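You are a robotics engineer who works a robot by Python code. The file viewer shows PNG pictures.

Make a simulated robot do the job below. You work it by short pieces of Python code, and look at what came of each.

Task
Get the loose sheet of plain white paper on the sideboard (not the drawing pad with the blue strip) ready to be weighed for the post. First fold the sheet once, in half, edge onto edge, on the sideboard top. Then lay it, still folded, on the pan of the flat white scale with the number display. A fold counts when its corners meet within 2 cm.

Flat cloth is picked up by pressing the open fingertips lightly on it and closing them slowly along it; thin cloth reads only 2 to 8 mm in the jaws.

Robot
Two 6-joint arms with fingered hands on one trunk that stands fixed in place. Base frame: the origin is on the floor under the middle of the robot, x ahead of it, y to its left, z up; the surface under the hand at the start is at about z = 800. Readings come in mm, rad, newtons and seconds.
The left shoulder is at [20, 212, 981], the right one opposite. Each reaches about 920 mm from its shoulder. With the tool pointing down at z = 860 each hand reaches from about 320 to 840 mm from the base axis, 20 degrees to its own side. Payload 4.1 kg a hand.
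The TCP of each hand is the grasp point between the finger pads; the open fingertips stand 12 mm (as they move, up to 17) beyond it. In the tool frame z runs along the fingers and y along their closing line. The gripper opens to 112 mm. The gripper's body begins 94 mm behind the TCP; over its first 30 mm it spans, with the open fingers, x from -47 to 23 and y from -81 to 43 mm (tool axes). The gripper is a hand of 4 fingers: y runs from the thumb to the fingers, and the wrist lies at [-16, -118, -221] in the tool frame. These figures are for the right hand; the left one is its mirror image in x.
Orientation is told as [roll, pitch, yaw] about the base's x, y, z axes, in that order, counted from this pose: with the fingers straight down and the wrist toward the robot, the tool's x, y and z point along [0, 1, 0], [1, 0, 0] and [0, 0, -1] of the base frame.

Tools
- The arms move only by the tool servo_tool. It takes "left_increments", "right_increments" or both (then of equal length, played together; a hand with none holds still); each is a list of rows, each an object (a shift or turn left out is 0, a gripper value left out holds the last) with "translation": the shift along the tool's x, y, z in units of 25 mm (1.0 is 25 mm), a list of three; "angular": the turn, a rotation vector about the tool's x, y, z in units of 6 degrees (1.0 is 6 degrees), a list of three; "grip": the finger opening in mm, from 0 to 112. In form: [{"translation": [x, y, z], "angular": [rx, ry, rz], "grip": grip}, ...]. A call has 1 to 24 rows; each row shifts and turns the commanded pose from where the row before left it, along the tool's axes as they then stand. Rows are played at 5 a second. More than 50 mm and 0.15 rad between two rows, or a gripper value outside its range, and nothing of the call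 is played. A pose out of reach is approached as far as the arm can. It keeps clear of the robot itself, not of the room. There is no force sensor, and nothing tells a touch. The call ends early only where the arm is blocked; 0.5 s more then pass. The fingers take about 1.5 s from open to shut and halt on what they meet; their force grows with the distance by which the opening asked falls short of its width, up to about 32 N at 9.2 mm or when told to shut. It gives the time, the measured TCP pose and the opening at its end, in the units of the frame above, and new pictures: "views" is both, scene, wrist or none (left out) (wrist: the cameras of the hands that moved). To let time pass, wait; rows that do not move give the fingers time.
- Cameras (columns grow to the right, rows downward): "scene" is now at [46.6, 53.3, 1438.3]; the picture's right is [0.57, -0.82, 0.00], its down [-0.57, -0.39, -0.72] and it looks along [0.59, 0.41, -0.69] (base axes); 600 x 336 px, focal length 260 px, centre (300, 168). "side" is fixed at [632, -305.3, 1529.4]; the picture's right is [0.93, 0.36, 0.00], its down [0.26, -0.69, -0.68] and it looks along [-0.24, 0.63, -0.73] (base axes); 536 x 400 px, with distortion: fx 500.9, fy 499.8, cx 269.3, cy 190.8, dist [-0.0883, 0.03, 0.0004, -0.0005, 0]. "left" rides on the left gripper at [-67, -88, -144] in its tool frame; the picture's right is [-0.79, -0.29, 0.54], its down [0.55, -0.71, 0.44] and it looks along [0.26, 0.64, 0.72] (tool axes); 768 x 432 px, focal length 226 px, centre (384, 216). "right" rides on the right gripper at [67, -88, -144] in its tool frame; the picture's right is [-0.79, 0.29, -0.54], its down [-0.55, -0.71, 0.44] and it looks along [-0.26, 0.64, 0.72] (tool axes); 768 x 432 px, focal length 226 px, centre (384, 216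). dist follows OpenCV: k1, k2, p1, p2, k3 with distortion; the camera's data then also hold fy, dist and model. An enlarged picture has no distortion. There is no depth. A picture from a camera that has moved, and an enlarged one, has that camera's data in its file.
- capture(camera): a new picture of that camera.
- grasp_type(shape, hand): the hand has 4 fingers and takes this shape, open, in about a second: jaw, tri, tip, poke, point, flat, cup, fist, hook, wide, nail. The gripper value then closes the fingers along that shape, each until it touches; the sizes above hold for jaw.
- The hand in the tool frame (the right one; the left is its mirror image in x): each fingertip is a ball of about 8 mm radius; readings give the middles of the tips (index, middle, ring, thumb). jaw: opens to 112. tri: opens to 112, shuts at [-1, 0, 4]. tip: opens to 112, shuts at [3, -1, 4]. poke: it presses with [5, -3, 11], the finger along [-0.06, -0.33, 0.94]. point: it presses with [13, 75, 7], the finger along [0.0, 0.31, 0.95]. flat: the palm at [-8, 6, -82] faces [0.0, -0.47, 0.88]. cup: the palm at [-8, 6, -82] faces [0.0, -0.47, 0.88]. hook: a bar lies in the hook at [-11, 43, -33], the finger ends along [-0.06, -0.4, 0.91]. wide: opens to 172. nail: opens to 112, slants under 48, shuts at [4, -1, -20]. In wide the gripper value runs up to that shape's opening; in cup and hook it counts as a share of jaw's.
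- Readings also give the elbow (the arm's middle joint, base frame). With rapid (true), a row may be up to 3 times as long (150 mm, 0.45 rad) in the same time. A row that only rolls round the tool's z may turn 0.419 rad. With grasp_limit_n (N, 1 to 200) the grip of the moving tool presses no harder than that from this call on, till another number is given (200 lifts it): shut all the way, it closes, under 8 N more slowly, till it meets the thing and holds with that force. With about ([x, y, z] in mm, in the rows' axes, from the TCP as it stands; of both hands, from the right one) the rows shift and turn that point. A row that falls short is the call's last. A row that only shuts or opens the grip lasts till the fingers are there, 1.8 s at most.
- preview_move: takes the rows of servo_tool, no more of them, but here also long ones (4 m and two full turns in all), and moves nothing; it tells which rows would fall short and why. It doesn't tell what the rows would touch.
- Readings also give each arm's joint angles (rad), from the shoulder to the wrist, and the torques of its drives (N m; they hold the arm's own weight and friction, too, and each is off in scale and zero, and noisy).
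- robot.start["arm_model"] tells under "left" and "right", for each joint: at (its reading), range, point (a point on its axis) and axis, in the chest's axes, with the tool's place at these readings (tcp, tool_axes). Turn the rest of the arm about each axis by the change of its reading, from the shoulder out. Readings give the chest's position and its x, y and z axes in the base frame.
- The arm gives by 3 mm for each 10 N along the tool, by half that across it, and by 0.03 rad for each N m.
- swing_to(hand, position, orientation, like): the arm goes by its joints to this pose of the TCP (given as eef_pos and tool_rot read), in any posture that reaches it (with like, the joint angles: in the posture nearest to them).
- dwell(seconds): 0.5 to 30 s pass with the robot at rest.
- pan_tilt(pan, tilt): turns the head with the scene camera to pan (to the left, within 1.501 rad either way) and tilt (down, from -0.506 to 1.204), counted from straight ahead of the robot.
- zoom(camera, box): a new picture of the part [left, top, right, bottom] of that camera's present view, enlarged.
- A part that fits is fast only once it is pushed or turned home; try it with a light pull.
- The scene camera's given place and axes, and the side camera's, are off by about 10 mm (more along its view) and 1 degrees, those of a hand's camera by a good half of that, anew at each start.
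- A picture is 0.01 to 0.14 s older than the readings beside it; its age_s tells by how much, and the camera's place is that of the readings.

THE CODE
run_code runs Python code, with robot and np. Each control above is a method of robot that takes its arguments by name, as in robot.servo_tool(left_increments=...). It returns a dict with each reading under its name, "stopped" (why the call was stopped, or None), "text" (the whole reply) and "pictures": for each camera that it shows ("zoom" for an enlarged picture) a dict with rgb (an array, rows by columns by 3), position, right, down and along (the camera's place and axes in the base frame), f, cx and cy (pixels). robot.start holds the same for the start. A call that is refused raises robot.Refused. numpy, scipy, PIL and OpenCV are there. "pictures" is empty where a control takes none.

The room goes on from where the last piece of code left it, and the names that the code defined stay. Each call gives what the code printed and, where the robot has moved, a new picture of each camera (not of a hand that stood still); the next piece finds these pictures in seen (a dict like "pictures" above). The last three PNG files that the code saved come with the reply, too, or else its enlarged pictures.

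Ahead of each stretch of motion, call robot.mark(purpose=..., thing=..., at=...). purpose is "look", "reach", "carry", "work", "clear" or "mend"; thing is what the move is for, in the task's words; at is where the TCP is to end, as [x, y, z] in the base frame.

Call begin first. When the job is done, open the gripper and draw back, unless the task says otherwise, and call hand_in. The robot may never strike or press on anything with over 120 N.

Request:
begin()

```text
The code runs in /workdir/runs/start0.
t: 0.0
left_eef_pos: [426.4, 364.7, 976.0]
left_tool_rot: [0.001, 0.001, 0.378]
left_grip_width: 111.7
left_shape: jaw
left_fingertips: [[-12.1, 62.8, 3.5], [11.0, 63.6, 3.1], [34.5, 64.2, 0.2], [-0.2, -63.8, 2.1]]
left_joint angles: [0.119, -0.031, 0.0, 2.375, -1.44, 0.429, 1.407]
left_joint torques: [-2.06, -7.52, 0.67, -5.57, -0.83, -0.22, 0.08]
left_elbow: [42.4, 346.1, 1327.6]
right_eef_pos: [552.2, 0.8, 986.5]
right_tool_rot: [-0.001, -0.001, 0.377]
right_grip_width: 111.2
right_shape: jaw
right_fingertips: [[12.2, 62.9, 4.3], [-11.0, 64.2, 4.1], [-34.2, 63.5, 0.0], [0.1, -65.4, 1.5]]
right_joint angles: [-0.557, 0.538, 0.0, 1.824, -0.918, 0.457, 0.846]
right_joint torques: [-4.83, -15.1, 0.03, -7.4, -0.98, -0.68, -0.03]
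right_elbow: [210.2, -203.8, 1304.2]
chest position: [-0.0, -0.2, 980.1]
chest axes: [[1.0, 0.0, 0.0], [0.0, 1.0, 0.0], [0.0, 0.0, 1.0]]
head pan, tilt: [0.607, 0.761]
at 0 s; pictures: scene, right, left, side
```

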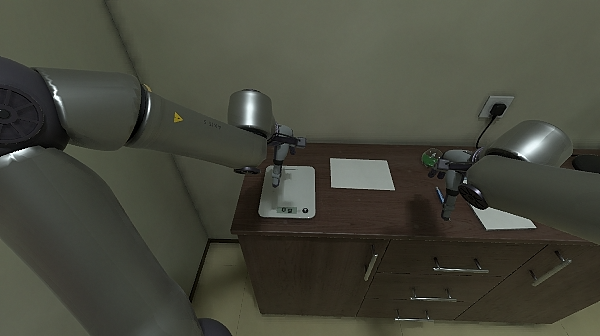

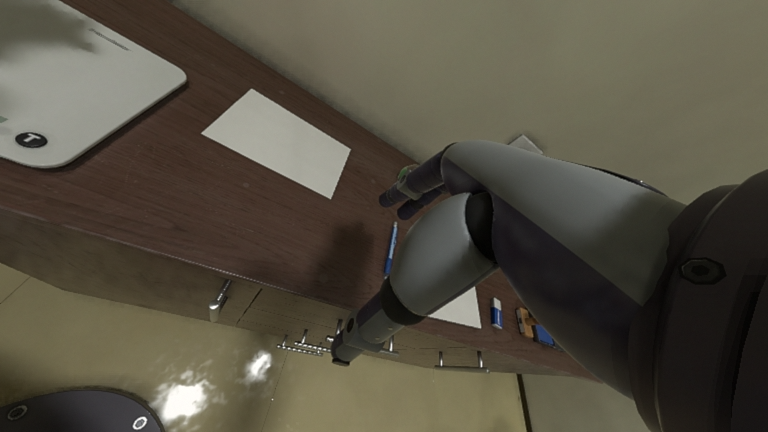

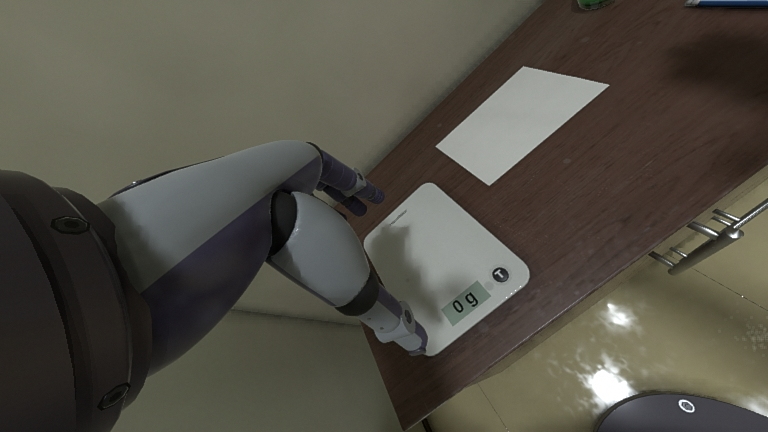

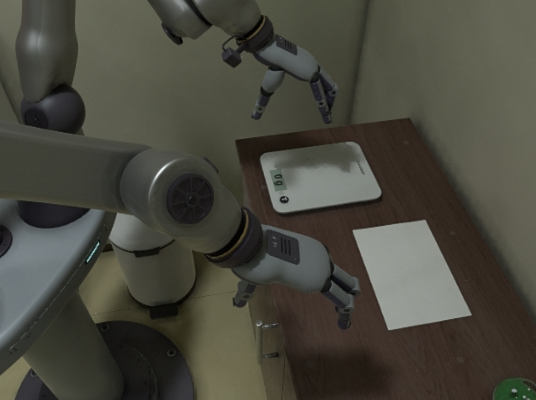

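```python
import numpy as np, json
from PIL import Image
s=robot.start
print(s.keys())
print(json.dumps(s['arm_model'],default=lambda o:np.asarray(o).tolist()))
for k,p in s['pictures'].items():
    print(k,{a:(b if a!='rgb' else b.shape) for a,b in p.items()})
z=robot.zoom(camera='scene',box=[240,130,420,230])
z2=robot.zoom(camera='side',box=[240,110,500,350])
print({a:(b if a!='rgb' else b.shape) for a,b in z['pictures']['zoom'].items()})
print({a:(b if a!='rgb' else b.shape) for a,b in z2['pictures']['zoom'].items()})
```

```text
dict_keys(['stopped', 'text', 't', 'left_eef_pos', 'left_tool_rot', 'left_grip_width', 'left_shape', 'left_fingertips', 'left_joint angles', 'left_joint torques', 'left_elbow', 'right_eef_pos', 'right_tool_rot', 'right_grip_width', 'right_shape', 'right_fingertips', 'right_joint angles', 'right_joint torques', 'right_elbow', 'chest position', 'chest axes', 'head pan, tilt', 'pictures', 'arm_model'])
{"left": {"at": [0.11851, -0.03124, 0.0, 2.37557, -1.43937, 0.43005, 1.40743], "range": [[-2.25147, 2.25147], [-1.46608, 2.05949], [0.0, 0.0], [0.03491, 2.56563], [-2.86234, 2.86234], [-2.00713, 2.00713], [-3.00197, 3.00197]], "point": [[20.0, 156.6, -151.4], [20.0, 211.9, 0.0], [16.5, 249.8, 105.0], [44.5, 342.6, 349.6], [133.6, 340.0, 311.4], [311.3, 337.1, 217.7], [350.4, 352.6, 161.7]], "axis": [[0.0, 0.3429, 0.9394], [-0.1182, 0.9328, -0.3405], [0.0, 0.0, 0.0], [-0.1182, 0.9328, -0.3405], [-0.7105, 0.1601, 0.6853], [0.6723, 0.4424, 0.5936], [-0.559, -0.2224, 0.7988]], "slides": [false, false, false, false, false, false, false], "tcp": [427.1, 365.4, -3.7], "tool_axes": [[-0.3696, 0.9292, 0.0001], [0.9292, 0.3696, -0.0003], [-0.0003, -0.0001, -1.0]]}, "right": {"at": [-0.55711, 0.53826, 0.0, 1.82387, -0.91839, 0.45693, 0.84596], "range": [[-2.25147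, 2.25147], [-1.46608, 2.05949], [0.0, 0.0], [0.03491, 2.56563], [-2.86234, 2.86234], [-2.00713, 2.00713], [-3.00197, 3.00197]], "point": [[20.0, -156.6, -151.4], [20.0, -211.9, 0.0], [68.6, -216.4, 100.4], [208.4, -204.9, 323.0], [284.0, -147.5, 303.1], [448.0, -59.0, 228.0], [487.1, -43.4, 172.1]], "axis": [[0.0, 0.3429, -0.9394], [-0.5287, 0.7973, 0.2911], [0.0, 0.0, 0.0], [-0.5287, 0.7973, 0.2911], [0.5967, 0.593, -0.5406], [-0.8007, 0.3949, -0.4505], [0.5591, 0.2225, -0.7987]], "slides": [false, false, false, false, false, false, false], "tcp": [551.7, 0.0, 6.7], "tool_axes": [[-0.3698, 0.9291, 0.0], [0.9291, 0.3698, 0.0], [0.0, 0.0, -1.0]]}}
scene {'position': array([  46.6,   53.3, 1438.3]), 'right': array([ 0.5707, -0.8212,  0.    ]), 'down': array([-0.5663, -0.3935, -0.7242]), 'along': array([ 0.5947,  0.4133, -0.6896]), 'f': 260.1, 'cx': 300.0, 'cy': 168.0, 'age_s': 0.024, 'rgb': (336, 600, 3)}
right {'position': array([ 444.9,   29.9, 1131.2]), 'right': array([ 0.5595, -0.6299,  0.5387]), 'down': array([-0.4548, -0.7767, -0.4358]), 'along': array([ 0.6929, -0.0012, -0.721 ]), 'f': 226.4, 'cx': 384.0, 'cy': 216.0, 'age_s': 0.05, 'rgb': (432, 768, 3)}
left {'position': array([ 371.1,  270.1, 1120. ]), 'right': array([ 0.0271, -0.8427, -0.5378]), 'down': array([-0.8645,  0.2503, -0.4359]), 'along': array([ 0.5018,  0.4767, -0.7218]), 'f': 226.4, 'cx': 384.0, 'cy': 216.0, 'age_s': 0.042, 'rgb': (432, 768, 3)}
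side {'position': array([ 632. , -305.3, 1529.4]), 'right': array([0.9329, 0.3601, 0.    ]), 'down': array([ 0.2646, -0.6853, -0.6785]), 'along': array([-0.2443,  0.6329, -0.7346]), 'f': 500.9, 'cx': 269.3, 'cy': 190.8, 'fy': 499.8, 'dist': array([-0.0883,  0.03  ,  0.0004, -0.0005,  0.    ]), 'model': 'radial', 'age_s': 0.055, 'rgb': (400, 536, 3)}
{'position': array([  46.6,   53.3, 1438.3]), 'right': array([ 0.5707, -0.8212,  0.    ]), 'down': array([-0.5663, -0.3935, -0.7242]), 'along': array([ 0.5947,  0.4133, -0.6896]), 'f': 867.0, 'cx': 200.0, 'cy': 128.0, 'age_s': 0.024, 'rgb': (336, 600, 3)}
{'position': array([ 632. , -305.3, 1529.4]), 'right': array([0.9329, 0.3601, 0.    ]), 'down': array([ 0.2646, -0.6853, -0.6785]), 'along': array([-0.2443,  0.6329, -0.7346]), 'f': 803.8, 'cx': 101.5, 'cy': 132.7, 'age_s': 0.055, 'rgb': (396, 536, 3)}
at 0 s; pictures: 002_zoom.png, 003_zoom.png
```

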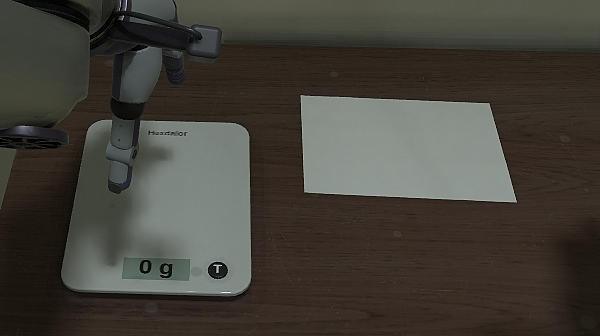

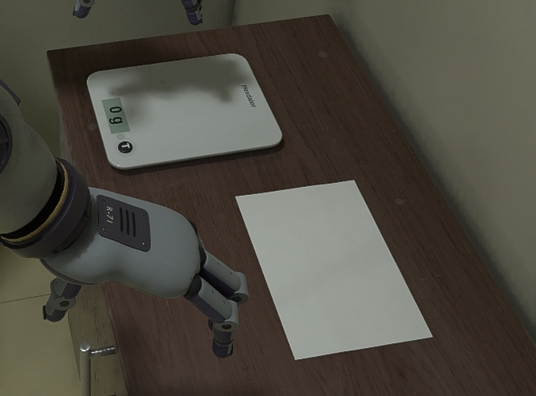

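```python
import cv2
def ray(p,u,v):
    if 'dist' in p and p.get('dist') is not None:
        K=np.array([[p['f'],0,p['cx']],[0,p.get('fy',p['f']),p['cy']],[0,0,1]])
        x,y=cv2.undistortPoints(np.array([[[u,v]]],float),K,np.array(p['dist'],float))[0,0]
    else:
        x=(u-p['cx'])/p['f']; y=(v-p['cy'])/p['f']
    d=np.array(p['along'])+x*np.array(p['right'])+y*np.array(p['down'])
    return np.array(p['position'],float),d/np.linalg.norm(d)
def onz(p,u,v,z=800):
    o,d=ray(p,u,v); return o+d*(z-o[2])/d[2]
def tri(obs):
    A=np.zeros((3,3));b=np.zeros(3);R=[]
    for p,u,v in obs:
        o,d=ray(p,u,v);M=np.eye(3)-np.outer(d,d);A+=M;b+=M@o;R.append((o,M))
    X=np.linalg.solve(A,b)
    return X,[round(float(np.linalg.norm(M@(X-o))),1) for o,M in R]
def proj(p,X):
    d=np.array(X,float)-p['position']
    x=d@p['right']/(d@p['along']);y=d@p['down']/(d@p['along'])
    if p.get('dist') is not None:
        k1,k2,p1,p2,k3=p['dist'];r2=x*x+y*y;c=1+k1*r2+k2*r2*r2
        x,y=x*c+2*p1*x*y+p2*(r2+2*x*x),y*c+p1*(r2+2*y*y)+2*p2*x*y
    return np.array([p['cx']+p['f']*x,p['cy']+p.get('fy',p['f'])*y])
np.set_printoptions(precision=1,suppress=True)
P=s['pictures'];zs=z['pictures']['zoom'];zd=z2['pictures']['zoom']
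C={'FL':[(zs,301,95.5),(zd,355,180.5),(P['left'],436,146.5),(P['right'],251,89)],
'FR':[(zs,489.5,103),(zd,432.5,336.5),(P['left'],523.5,66.5),(P['right'],351,149)],
'NR':[(zs,516.5,202),(zd,296,359.5),(P['left'],609.5,85),(P['right'],331,198.5)],
'NL':[(zs,304.5,192),(zd,235.5,197),(P['left'],489,185),(P['right'],201,133)]}
for k,o in C.items():
    print(k,tri(o),[onz(*a) for a in o])
print('scale')
for uv in [(88,121),(249,123),(251,294),(60,290),(218,270),(156,268)]:
    print(uv,onz(zs,*uv,815))
print('T',tri([(zs,218,270),(zd,125,147),(P['left'],501,274),(P['right'],31,140)]))
print('top', [onz(P['scene'],*uv) for uv in [(231,232),(420,237),(560,241),(330,143),(420,146)]],[onz(P['side'],*uv) for uv in [(236,139),(410,118)]])
for n in ['left','right']:
    Image.fromarray(P[n]['rgb']).resize((1536,864),Image.LANCZOS).save(n+'.png')
Image.fromarray(P['scene']['rgb']).resize((1800,1008),Image.LANCZOS).save('scene.png')
```

```text
FL (array([696.3, 359.6, 809.9]), [9.2, 7.8, 8.1, 2.8]) [array([704.1, 373.6, 800. ]), array([693.8, 358.9, 800. ]), array([718.9, 362.9, 800. ]), array([703.6, 365.9, 800. ])]
FR (array([800.8, 186.3, 810.3]), [8.4, 8.9, 6.5, 3.2]) [array([811.7, 196.9, 800. ]), array([798.5, 183.4, 800. ]), array([826.6, 183.2, 800. ]), array([813.3, 188.2, 800. ])]
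NR (array([680.6, 113.5, 808.6]), [7.0, 9.0, 6.7, 2.1]) [array([687.7, 121.2, 800. ]), array([676.2, 109.5, 800. ]), array([698.7, 108.6, 800. ]), array([688. , 113.9, 800. ])]
NL (array([575.3, 287. , 810. ]), [8.1, 9.7, 9.0, 1.8]) [array([580.6, 298.4, 800. ]), array([569.5, 284.7, 800. ]), array([593.2, 288.2, 800. ]), array([580.3, 293.3, 800. ])]
scale
(88, 121) [525.7 529.7 815. ]
(249, 123) [619.7 389.  815. ]
(251, 294) [437.8 271.3 815. ]
(60, 290) [346.4 410.2 815. ]
(218, 270) [442.8 309.2 815. ]
(156, 268) [413.1 355.8 815. ]
T (array([438.5, 297.9, 826.2]), [7.2, 10.0, 10.1, 0.7])
top [array([270.2, 446.3, 800. ]), array([559. ,   2.7, 800. ]), array([ 766., -317.,  800.]), array([782.7, 420.2, 800. ]), array([966.9, 122.1, 800. ])] [array([265.4, 441.5, 800. ]), array([610.5, 655. , 800. ])]
at 0 s; pictures: left.png, right.png, scene.png
```

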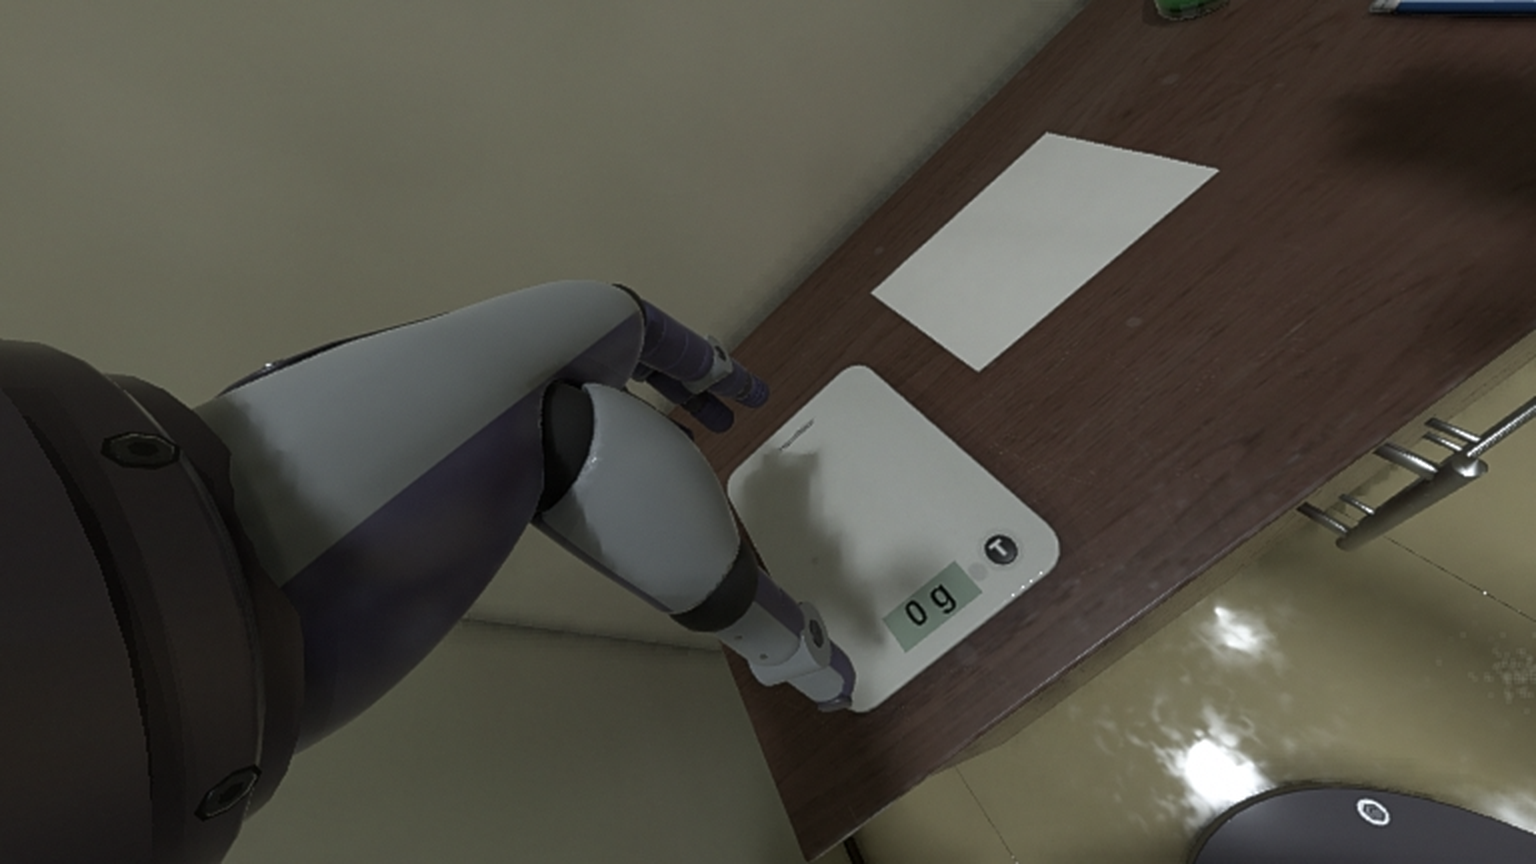

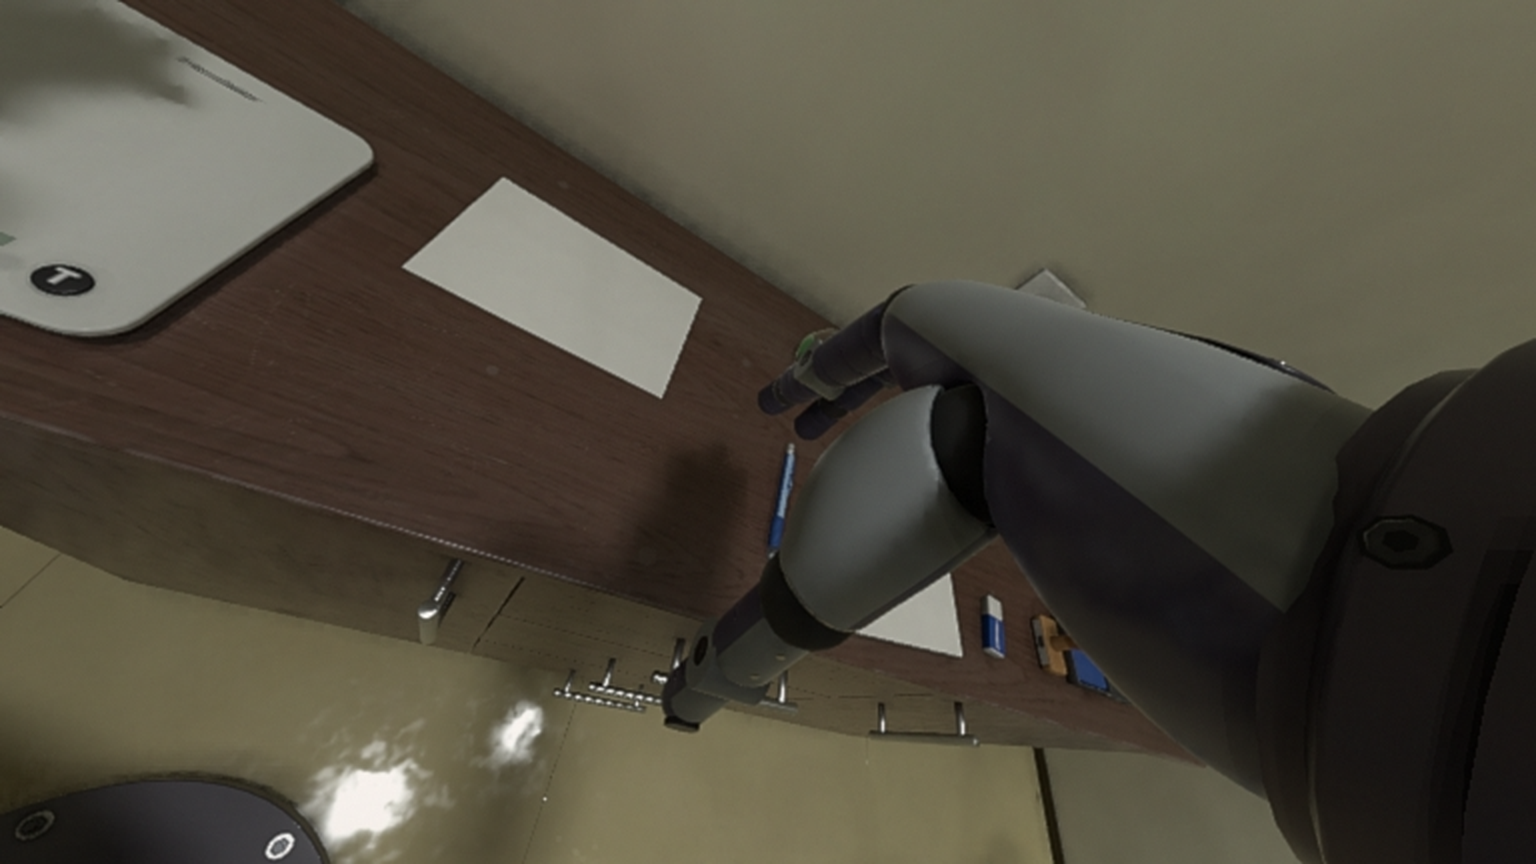

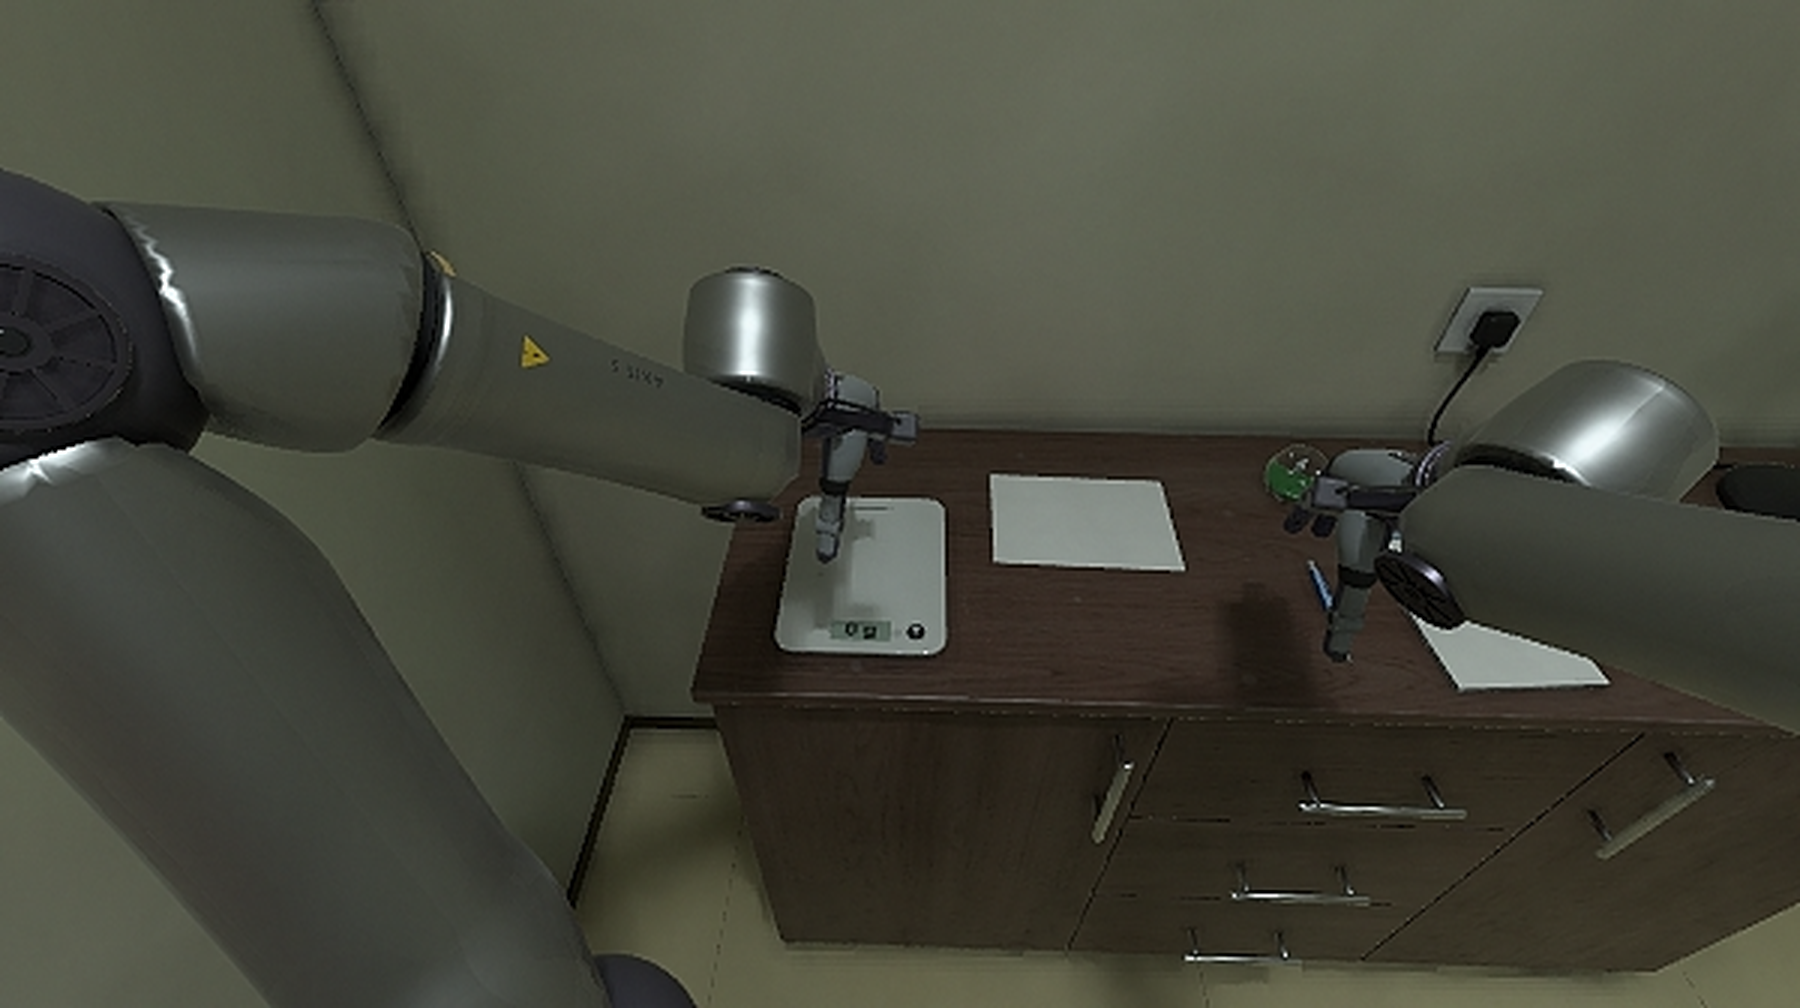

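```python
a=robot.zoom(camera='side',box=[210,10,360,130])
b=robot.zoom(camera='side',box=[215,230,385,370])
c=robot.zoom(camera='left',box=[420,50,640,200])
```

```text
at 0 s; pictures: 004_zoom.png, 005_zoom.png, 006_zoom.png
```

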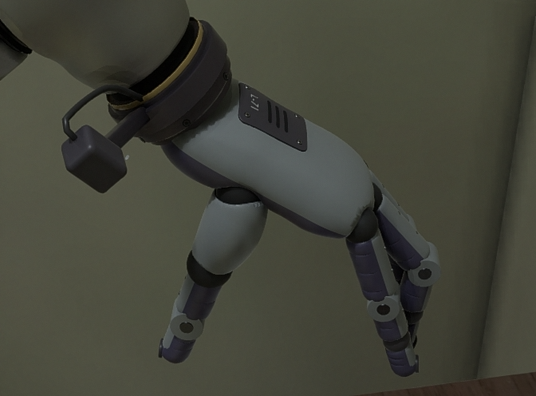

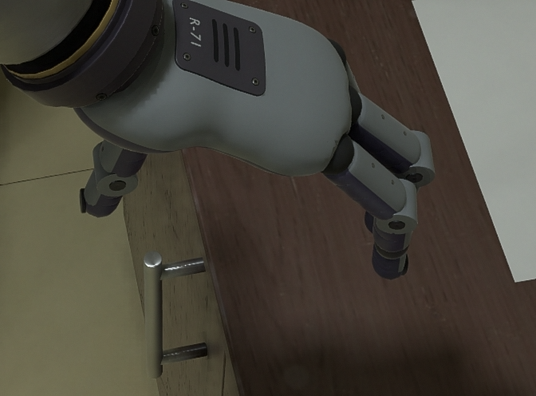

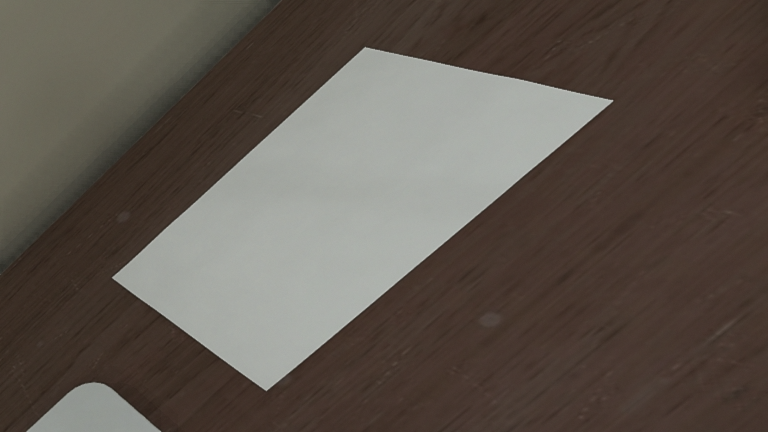

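```python
from scipy.ndimage import map_coordinates
from scipy.spatial.transform import Rotation as Rot
from scipy.optimize import least_squares
def fit_edge(img,a,b,w=6,lo=.12,hi=.88):
    g=img.astype(float).mean(2); a=np.array(a,float);b=np.array(b,float)
    t=(b-a)/np.linalg.norm(b-a);n=np.array([-t[1],t[0]]);pts=[]
    ss=np.arange(-w,w+.01,.25)
    for f in np.linspace(lo,hi,40):
        c=a+(b-a)*f;q=c[None]+ss[:,None]*n
        v=map_coordinates(g,[q[:,1]-.5,q[:,0]-.5],order=1)
        dv=np.abs(np.gradient(v));k=dv.argmax();sl=slice(max(0,k-6),k+7)
        pts.append(c+n*(ss[sl]*dv[sl]).sum()/dv[sl].sum())
    pts=np.array(pts,np.float32)
    vx,vy,x0,y0=cv2.fitLine(pts,cv2.DIST_HUBER,0,.01,.01).ravel()
    return np.cross([x0,y0,1],[x0+vx,y0+vy,1])
def fit_quad(img,q,w=6):
    for it in range(2):
        L=[fit_edge(img,q[i],q[(i+1)%4],w if it==0 else 3) for i in range(4)]
        q=[(lambda h:h[:2]/h[2])(np.cross(L[i-1],L[i])) for i in range(4)]
    return np.array(q)
Z=lambda cam,box:robot.zoom(camera=cam,box=[int(v) for v in box])['pictures']['zoom']
zl=c['pictures']['zoom']; zr=Z('right',[180,70,400,210])
names=['FL','FR','NR','NL']
Q={}
for cam,zp,i in [('scene',zs,0),('side',zd,1),('left',zl,2),('right',zr,3)]:
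    q=[proj(zp,onz(*C[n][i])) for n in names]
    Q[cam]=(zp,fit_quad(zp['rgb'],q)); print(cam,Q[cam][1].round(2).tolist())
za=Z('scene',[215,190,400,300]); zb=Z('right',[0,110,330,340]); zc=Z('left',[380,160,768,432]); ze=Z('side',[225,105,425,255])
for n,p in [('za',za),('zb',zb),('zc',zc)]:
    Image.fromarray(p['rgb']).resize((p['rgb'].shape[1]*2,p['rgb'].shape[0]*2),Image.LANCZOS).save(n+'.png')
```

```text
scene [[300.33, 95.33], [489.33, 103.31], [517.31, 202.53], [304.44, 192.81]]
side [[354.01, 179.82], [433.17, 337.06], [295.04, 359.9], [235.0, 196.72]]
left [[111.84, 277.83], [364.97, 47.14], [614.61, 100.27], [266.48, 391.92]]
right [[265.25, 57.01], [571.39, 244.67], [510.04, 398.9], [109.47, 196.51]]
at 0 s; pictures: za.png, zb.png, zc.png
```

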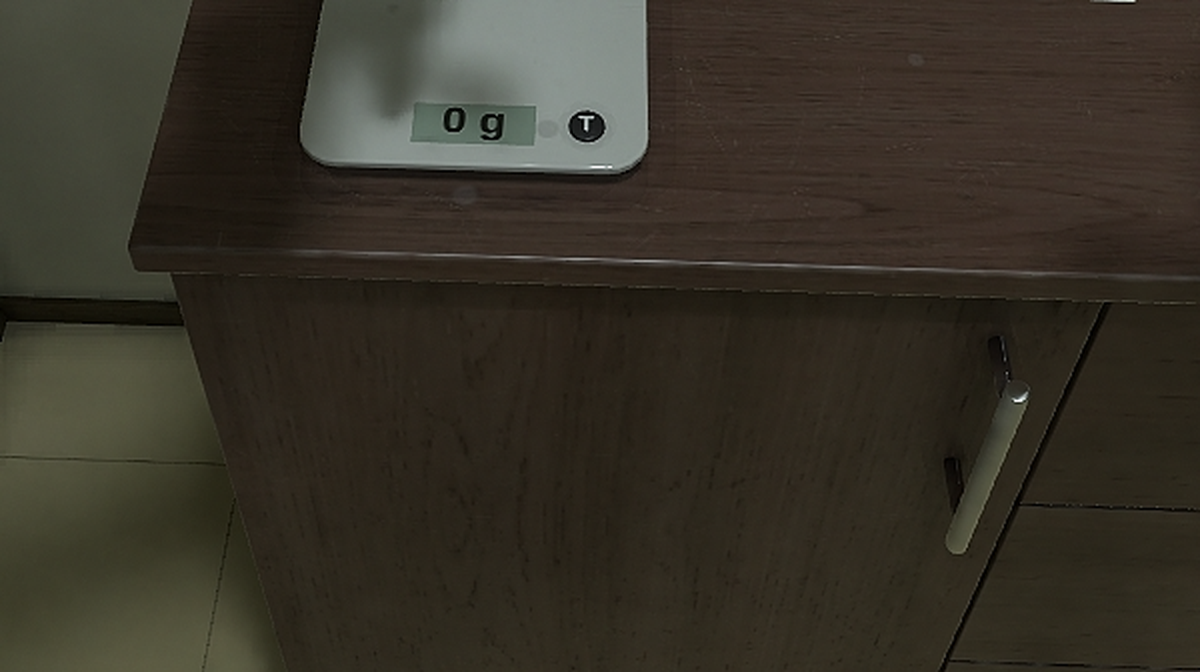

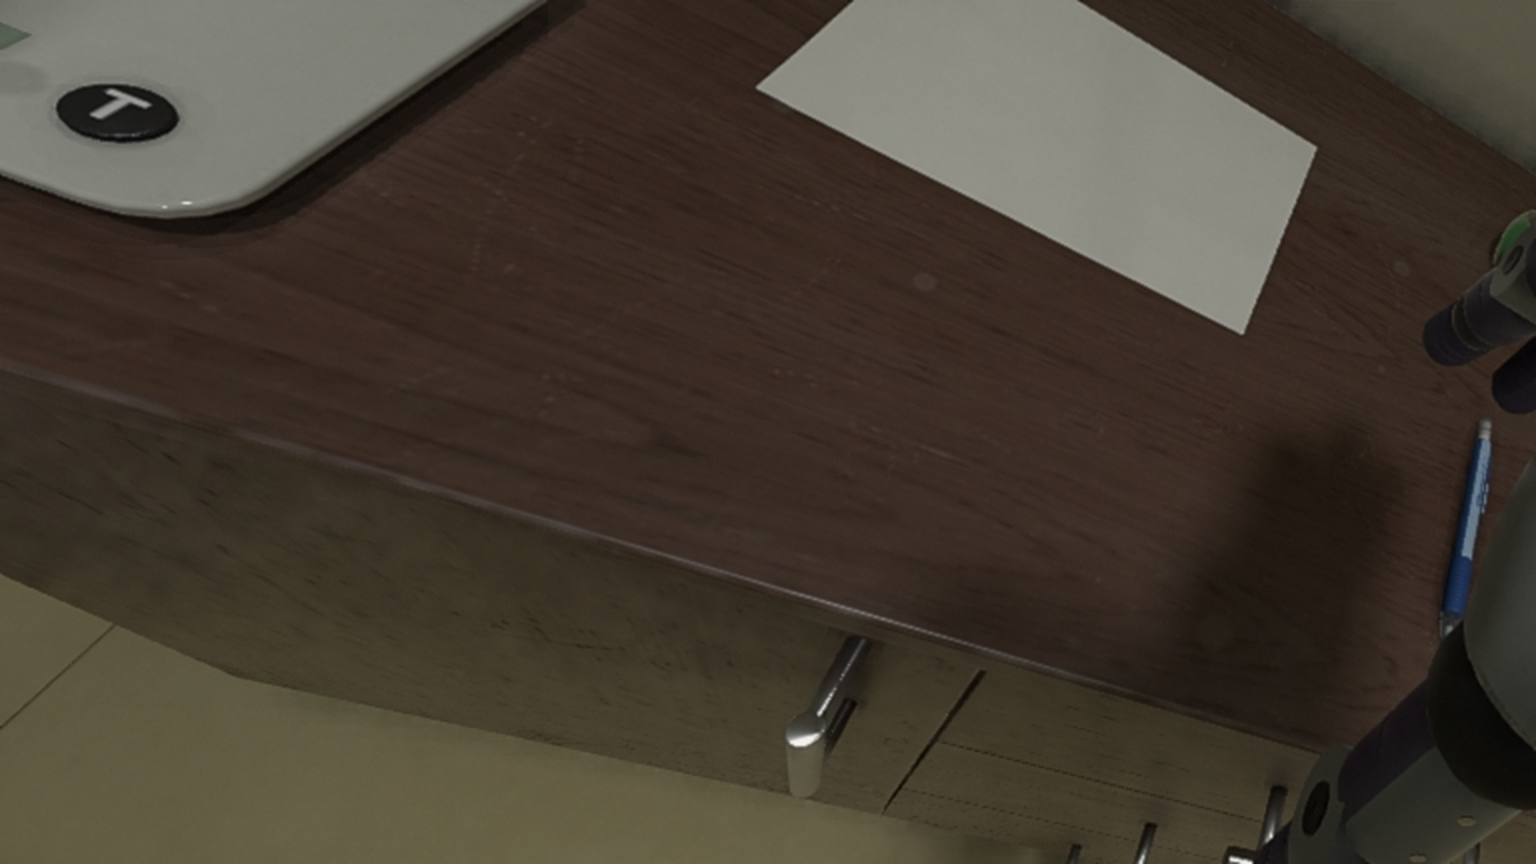

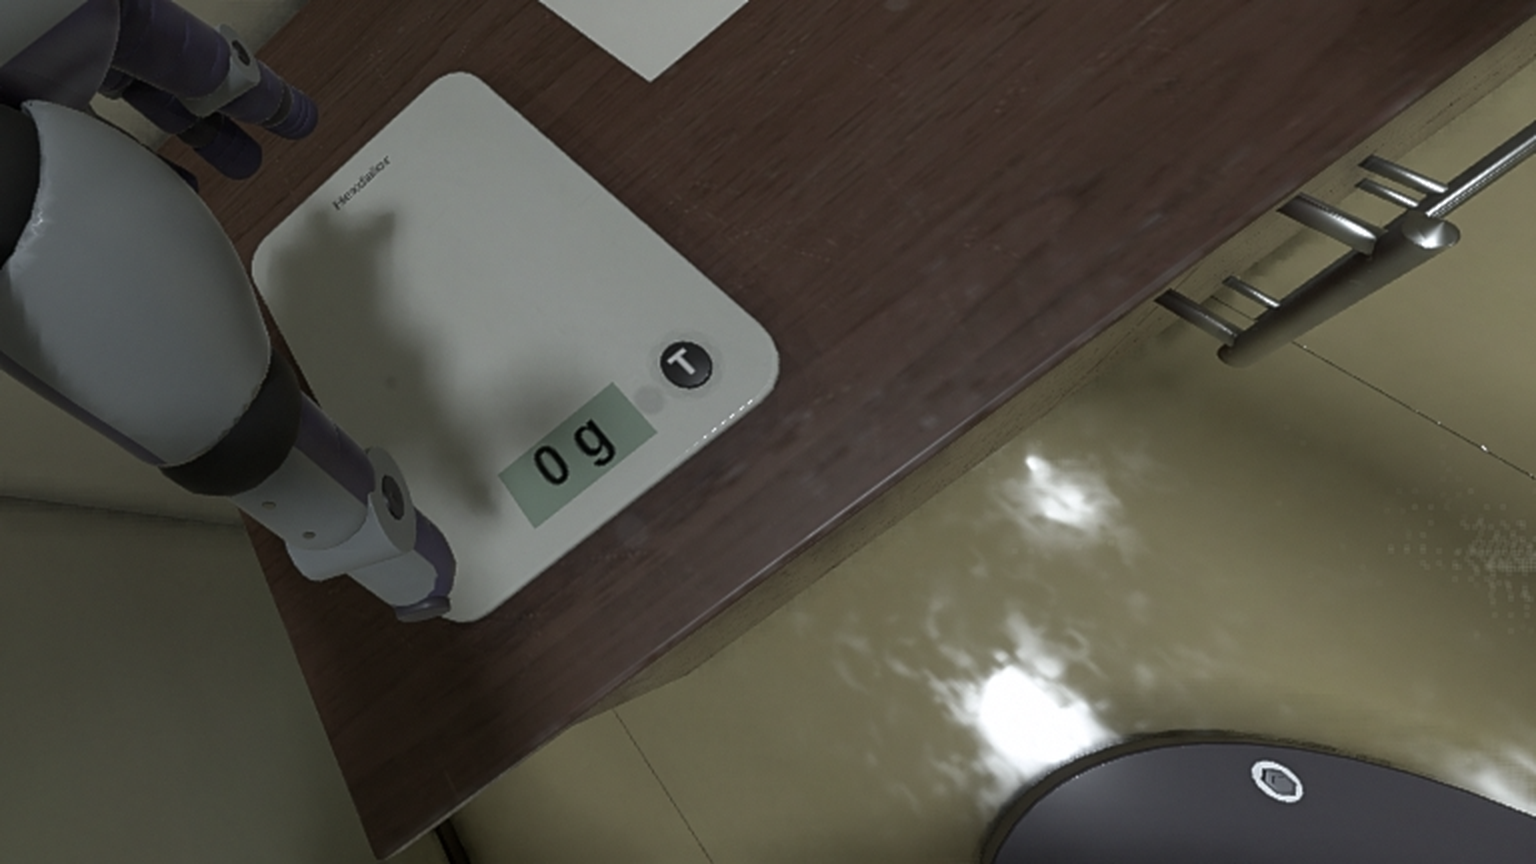

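```python
R0=np.array([[0,1,0],[1,0,0],[0,0,-1.]]).T
def Rof(rpy): return Rot.from_euler('xyz',rpy).as_matrix()@R0
def rpy_of(R): return Rot.from_matrix(R@R0.T).as_euler('xyz')
def pose(r,h): return np.array(r[h+'_eef_pos'],float),Rof(r[h+'_tool_rot'])
def tips(r,h):
    p,R=pose(r,h); return p+np.array(r[h+'_fingertips'])@R.T
from PIL import ImageDraw
def crop_tiles(items,fn,sz=300,half=14):
    out=Image.new('RGB',(sz*4,sz*((len(items)+3)//4)));zz=[]
    for i,(cam,base,X) in enumerate(items):
        u,v=proj(base,X); h=half if cam in('side','scene') else 30
        zp=Z(cam,[max(0,u-h*1.8),max(0,v-h*1.3),u+h*1.8,v+h*1.3]); 
        uu,vv=proj(zp,X); H=zp['rgb'].shape[0]; k=H*0.4
        im=Image.fromarray(np.clip(zp['rgb']*1.8,0,255).astype('uint8')).transform((sz,sz),Image.EXTENT,(uu-k,vv-k,uu+k,vv+k),Image.BICUBIC)
        d=ImageDraw.Draw(im); rr=8*zp['f']/((X-zp['position'])@zp['along'])*sz/(2*k)
        d.ellipse([sz/2-rr,sz/2-rr,sz/2+rr,sz/2+rr],outline='red'); d.text((3,3),str(i)+cam,fill='yellow')
        out.paste(im,(sz*(i%4),sz*(i//4))); zz.append((cam,zp,uu-k,vv-k,2*k/sz,X))
    out.save(fn); return zz
tl,tr=tips(s,'left'),tips(s,'right')
items=[('side',P['side'],tl[3]),('side',P['side'],tl[0]),('side',P['side'],tr[2]),('side',P['side'],tr[3]),
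('scene',P['scene'],tl[3]),('scene',P['scene'],tr[3]),('scene',P['scene'],tr[0]),('scene',P['scene'],tr[1]),
('left',P['left'],tl[0]),('left',P['left'],tl[1]),('right',P['right'],tr[0]),('right',P['right'],tr[1])]
zz=crop_tiles(items,'tiles.png')
Image.fromarray(ze['rgb']).resize((ze['rgb'].shape[1]*2,ze['rgb'].shape[0]*2),Image.LANCZOS).save('ze.png')
```

```text
at 0 s; pictures: tiles.png, ze.png
```

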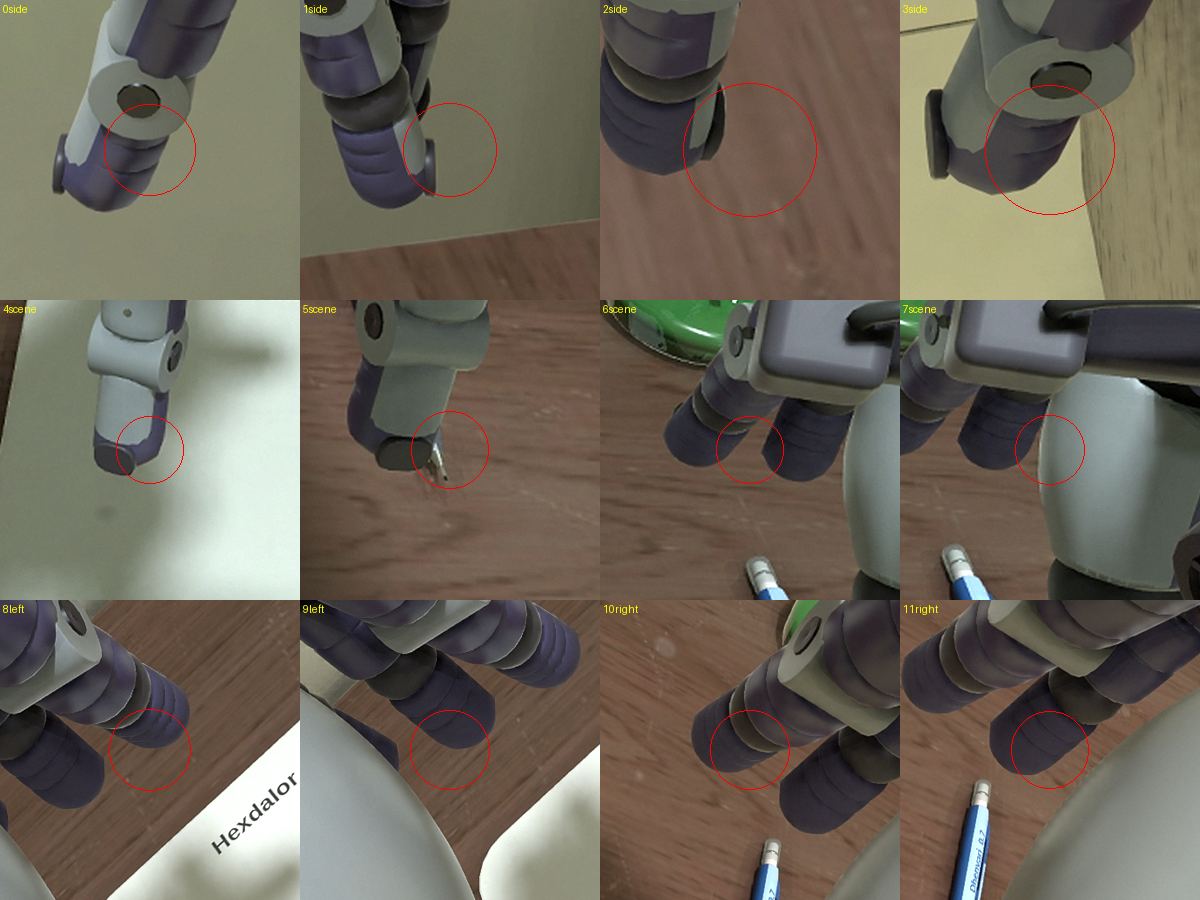

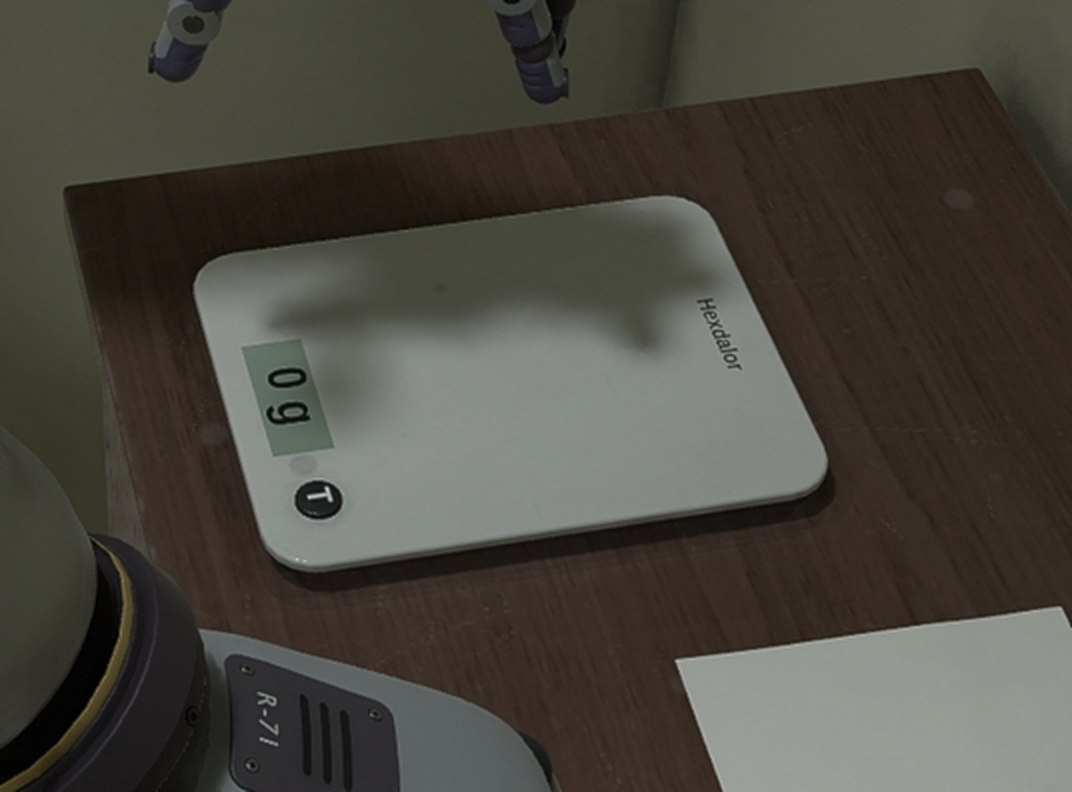

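```python
tile=[(106,166),(88,163),(60,110),(100,130),(129,132),(88,122),(100,133),(95,135),(150,108),(156,109),(131,133),(129,136)]
known=[(cam,zp,x0+k*t[0],y0+k*t[1],X,1.0) for (cam,zp,x0,y0,k,X),t in zip(zz,tile)]
zb2=b['pictures']['zoom']
obs=[]
for cam,(zp,q) in Q.items():
    for n,uv in zip(names,q): obs.append((n,cam,zp,uv[0],uv[1],.4))
h2=lambda n,cam,zp,u,v,sg=.7:obs.append((n,cam,zp,u/2,v/2,sg))
h2('T','scene',za,587,125);h2('T','right',zb,118,110);h2('T','left',zc,687,364);h2('T','side',ze,319,498)
h2('D1','scene',za,535,107);h2('D1','right',zb,32,35);h2('D1','left',zc,613,381);h2('D1','side',ze,334,448)
h2('D2','scene',za,415,103);h2('D2','left',zc,498,475);h2('D2','side',ze,301,338)
h2('D3','scene',za,411,141);h2('D3','left',zc,536,528);h2('D3','side',ze,242,346)
h2('S1','scene',za,916,60);h2('S1','right',zb,925,282);obs.append(('S1','left',zl,489,320,.7))
h2('H','scene',za,1017,391);h2('H','right',zb,805,728);h2('H','left',zc,1433,233);obs.append(('H','side',zb2,152.5,260,.7))
h2('K','scene',za,129,246,1.5);h2('K','left',zc,380,859,1.5);h2('K','side',ze,64,187,1.5)
cams=['scene','side','left','right']
def corr(p,c6):
    B=np.array([p['right'],p['down'],p['along']]).T
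    U,_,Vt=np.linalg.svd(B);B=U@Vt
    B2=B@Rot.from_rotvec(c6[3:]).as_matrix();q=dict(p)
    q['position']=np.array(p['position'])+B@c6[:3];q['right'],q['down'],q['along']=B2.T
    return q
def bundle(flat):
    global CAL,LM
    L=sorted({o[0] for o in obs})
    X0=np.array([tri([(o[2],o[3],o[4]) for o in obs if o[0]==n])[0] for n in L])
    def res(x):
        cal={c:x[6*i:6*i+6] for i,c in enumerate(cams)};X=dict(zip(L,x[25:].reshape(-1,3)));r=[]
        for c in cams:
            k=1 if c in('scene','side') else .6
            r+=list(cal[c][:3]/(np.array([7,7,12])*k))+list(cal[c][3:]/(.014*k))
        for n,c,p,u,v,sg in obs:
            q=corr(p,cal[c]);dist=np.linalg.norm(X[n]-q['position'])
            r+=list((proj(q,X[n])-[u,v])*dist/p['f']/sg)
        for c,p,u,v,Y,sg in known:
            q=corr(p,cal[c]);dist=np.linalg.norm(Y-q['position'])
            r+=list((proj(q,Y)-[u,v])*dist/p['f']/sg)
        for n in flat: r.append((X[n][2]-x[24])/.5)
        return np.array(r)
    o=least_squares(res,np.r_[np.zeros(24),800,X0.ravel()],x_scale='jac',loss='soft_l1')
    CAL={c:o.x[6*i:6*i+6] for i,c in enumerate(cams)};LM=dict(zip(L,o.x[25:].reshape(-1,3)))
    cov=np.linalg.inv(o.jac.T@o.jac)
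    print('cost',o.cost,len(o.fun),'z',o.x[24],np.sqrt(cov[24,24]))
    for c in cams: print(c,CAL[c][:3],np.degrees(CAL[c][3:]).round(2))
    for n in L: print(n,LM[n])
    return o
o=bundle(names+['S1'])
print([np.linalg.norm(LM[names[i]]-LM[names[i-1]]).round(1) for i in range(4)])
cc=lambda p,cam:corr(p,CAL[cam])
zt=o.x[24]
E=[onz(cc(za,'scene'),u/2,v/2,zt-1) for u,v in [(300,252),(700,263),(1100,275)]]+[onz(cc(zb,'right'),u/2,v/2,zt-1) for u,v in [(160,410),(560,525),(900,626)]]+[onz(cc(zc,'left'),u/2,v/2,zt-1) for u,v in [(720,604),(870,494),(1040,375)]]
E=np.array(E);vx,vy,x0,y0=cv2.fitLine(E[:,:2].astype('float32'),cv2.DIST_L2,0,.01,.01).ravel()
Dv=np.array([-vy,vx,0],float);Dv*=np.sign(Dv[0]);Lv=np.array([-Dv[1],Dv[0],0]);Zv=np.array([0,0,1.])
F=np.array([Dv,Lv,Zv]).T
print('yaw',np.arctan2(Dv[1],Dv[0]),E@F)
for n in LM: print(n,LM[n]@F)
```

```text
cost 11.220438872342372 133 z 798.8745426826895 1.419298164286945
scene [ 0.9  3.7 -9.5] [0.  0.5 0. ]
side [  4.9  -3.5 -18.2] [-0.2  0.2 -0. ]
left [-1.1  5.9 -5.7] [-0.7  0.2 -0.1]
right [ 3.8  4.2 -0.5] [ 0.2  0.1 -0.2]
D1 [435.8 326.  817.4]
D2 [403.8 376.3 817.5]
D3 [384.  362.9 818.5]
FL [707.  364.4 798.9]
FR [815.8 184.8 798.6]
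H [475.1  74.6 741.5]
K [272.3 443.4 798.5]
NL [580.6 288.1 798.9]
NR [689.  108.3 799.2]
S1 [585.2 189.1 798.7]
T [439.4 298.2 819.5]
[np.float64(147.6), np.float64(210.0), np.float64(148.0), np.float64(210.0)]
yaw 0.569967819921703 [[ 468.9  146.9  797.9]
 [ 469.5  -40.1  797.9]
 [ 469.5 -225.4  797.9]
 [ 468.6  -30.9  797.9]
 [ 469.1 -114.2  797.9]
 [ 468.7 -207.1  797.9]
 [ 469.4   63.6  797.9]
 [ 469.2    0.3  797.9]
 [ 467.9  -64.8  797.9]]
D1 [542.8  39.4 817.4]
D2 [543.   98.9 817.5]
D3 [519.2  98.3 818.5]
FL [791.8 -74.7 798.9]
FR [ 786.5 -284.6  798.6]
H [ 440.3 -193.6  741.5]
K [468.5 226.4 798.5]
NL [644.2 -70.7 798.9]
NR [ 638.6 -280.6  799.2]
S1 [ 594.7 -156.6  798.7]
T [530.9  13.9 819.5]
at 0 s; pictures: none, as the robot has not moved
```

```python
AM=s['arm_model'];CH=np.array(s['chest position'])
IDX=[0,1,3,4,5,6]
def rodr(a,t):
    K=np.array([[0,-a[2],a[1]],[a[2],0,-a[0]],[-a[1],a[0],0]]);return np.eye(3)+np.sin(t)*K+(1-np.cos(t))*K@K
MOD={}
for h in AM:
    m=AM[h];ax=np.array(m['axis'])[IDX];ax/=np.linalg.norm(ax,axis=1)[:,None]
    U,_,Vt=np.linalg.svd(np.array(m['tool_axes']).T)
    MOD[h]=dict(ax=ax,pt=np.array(m['point'])[IDX]+CH,at=np.array(m['at'])[IDX],rg=np.array(m['range'])[IDX],tcp=np.array(m['tcp'])+CH,R=U@Vt)
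def fk(h,q,full=False):
    m=MOD[h];R=np.eye(3);t=np.zeros(3);pts=[];axs=[]
    for i in range(6):
        pts.append(R@m['pt'][i]+t);axs.append(R@m['ax'][i])
        Ri=rodr(m['ax'][i],q[i]-m['at'][i]);t=t+R@(m['pt'][i]-Ri@m['pt'][i]);R=R@Ri
    p=R@m['tcp']+t;Rt=R@m['R']
    return (p,Rt,np.array(pts),np.array(axs)) if full else (p,Rt)
def jac(h,q):
    p,R,pts,axs=fk(h,q,True);return np.vstack([np.cross(axs,p-pts).T,axs.T])
def ik(h,p,R,q0,lim=True):
    q=np.array(q0,float);m=MOD[h]
    for it in range(80):
        pp,RR,pts,axs=fk(h,q,True);J=np.vstack([np.cross(axs,pp-pts).T/300,axs.T])
        e=np.r_[(p-pp)/300,Rot.from_matrix(R@RR.T).as_rotvec()]
        if np.linalg.norm(e)<1e-4:break
        dq=J.T@np.linalg.solve(J@J.T+1e-3*np.eye(6),e);dq*=min(1,.4/np.abs(dq).max());q+=dq
        if lim:q=np.clip(q,m['rg'][:,0],m['rg'][:,1])
    return q,np.linalg.norm(e)
W=lambda d,l,z:F@np.array([d,l,z],float)
def Rax(ax,deg): return rodr(np.array(ax,float)/np.linalg.norm(ax),np.radians(deg))
def Ryz(y,z):
    z=np.array(z,float);z/=np.linalg.norm(z);y=np.array(y,float);y-=z*(y@z);y/=np.linalg.norm(y);return np.array([np.cross(y,z),y,z]).T
def f2(q): return '['+' '.join('%5.2f'%v for v in q)+']'
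qR0=MOD['right']['at'];qL0=MOD['left']['at']
def allik(h,p,R,n=25):
    rng=np.random.default_rng(0);m=MOD[h];S=[]
    for i in range(n):
        q,e=ik(h,p,R,rng.uniform(m['rg'][:,0],m['rg'][:,1]))
        if e<1e-3 and not any(np.abs(q-x).max()<.05 for x in S):S.append(q)
    return S
for name,y0 in [('thumb low first',[0,0,1]),('fingers low first',[0,0,-1])]:
    print(name)
    for ph in range(0,181,30):
        R=F@Rax([-1,0,0],ph)@Ryz(y0,[1,0,0])
        p=W(457,-185-90*np.cos(np.radians(ph)),800+90*np.sin(np.radians(ph))+ph/10)
        print(ph,[f2(q) for q in allik('right',p,R)])
```

```text
thumb low first
0 []
30 ['[ 0.14  1.34  1.77  1.99  1.81  2.33]', '[-0.01  1.30  2.19 -1.12 -2.00 -1.16]']
60 ['[ 0.06  1.12  1.91  1.91  1.51  1.97]', '[-0.08  1.08  2.33 -1.10 -1.68 -1.51]']
90 ['[-0.09  0.94  2.04  1.98  1.17  1.60]', '[-0.28  0.90  2.43 -0.87 -1.36 -1.85]']
120 ['[-0.27  0.86  2.16  2.28  0.87  1.08]', '[-0.57  0.84  2.44 -0.46 -1.07 -2.25]']
150 ['[-0.84  0.91  2.33  0.09 -0.86 -2.81]']
180 ['[-0.98  1.08  2.14  0.65 -0.83  2.78]', '[-0.65  1.06  2.35 -2.85  1.03 -0.32]']
fingers low first
0 ['[-0.47  0.96  2.27  0.17 -0.87  2.74]']
30 ['[-0.32  0.94  2.42 -2.84  1.20 -0.96]', '[-0.66  0.96  2.20  0.67 -1.01  2.12]']
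60 ['[-0.55  1.03  2.44 -2.51  1.56 -1.30]', '[-0.82  1.06  2.12  0.93 -1.31  1.67]']
90 ['[-0.69  1.20  2.38 -2.32  1.91 -1.60]', '[-0.93  1.24  2.02  1.01 -1.66  1.32]']
120 ['[-0.96  1.43  1.92  0.92 -1.99  0.95]']
150 []
180 []
at 0 s; pictures: none, as the robot has not moved
```

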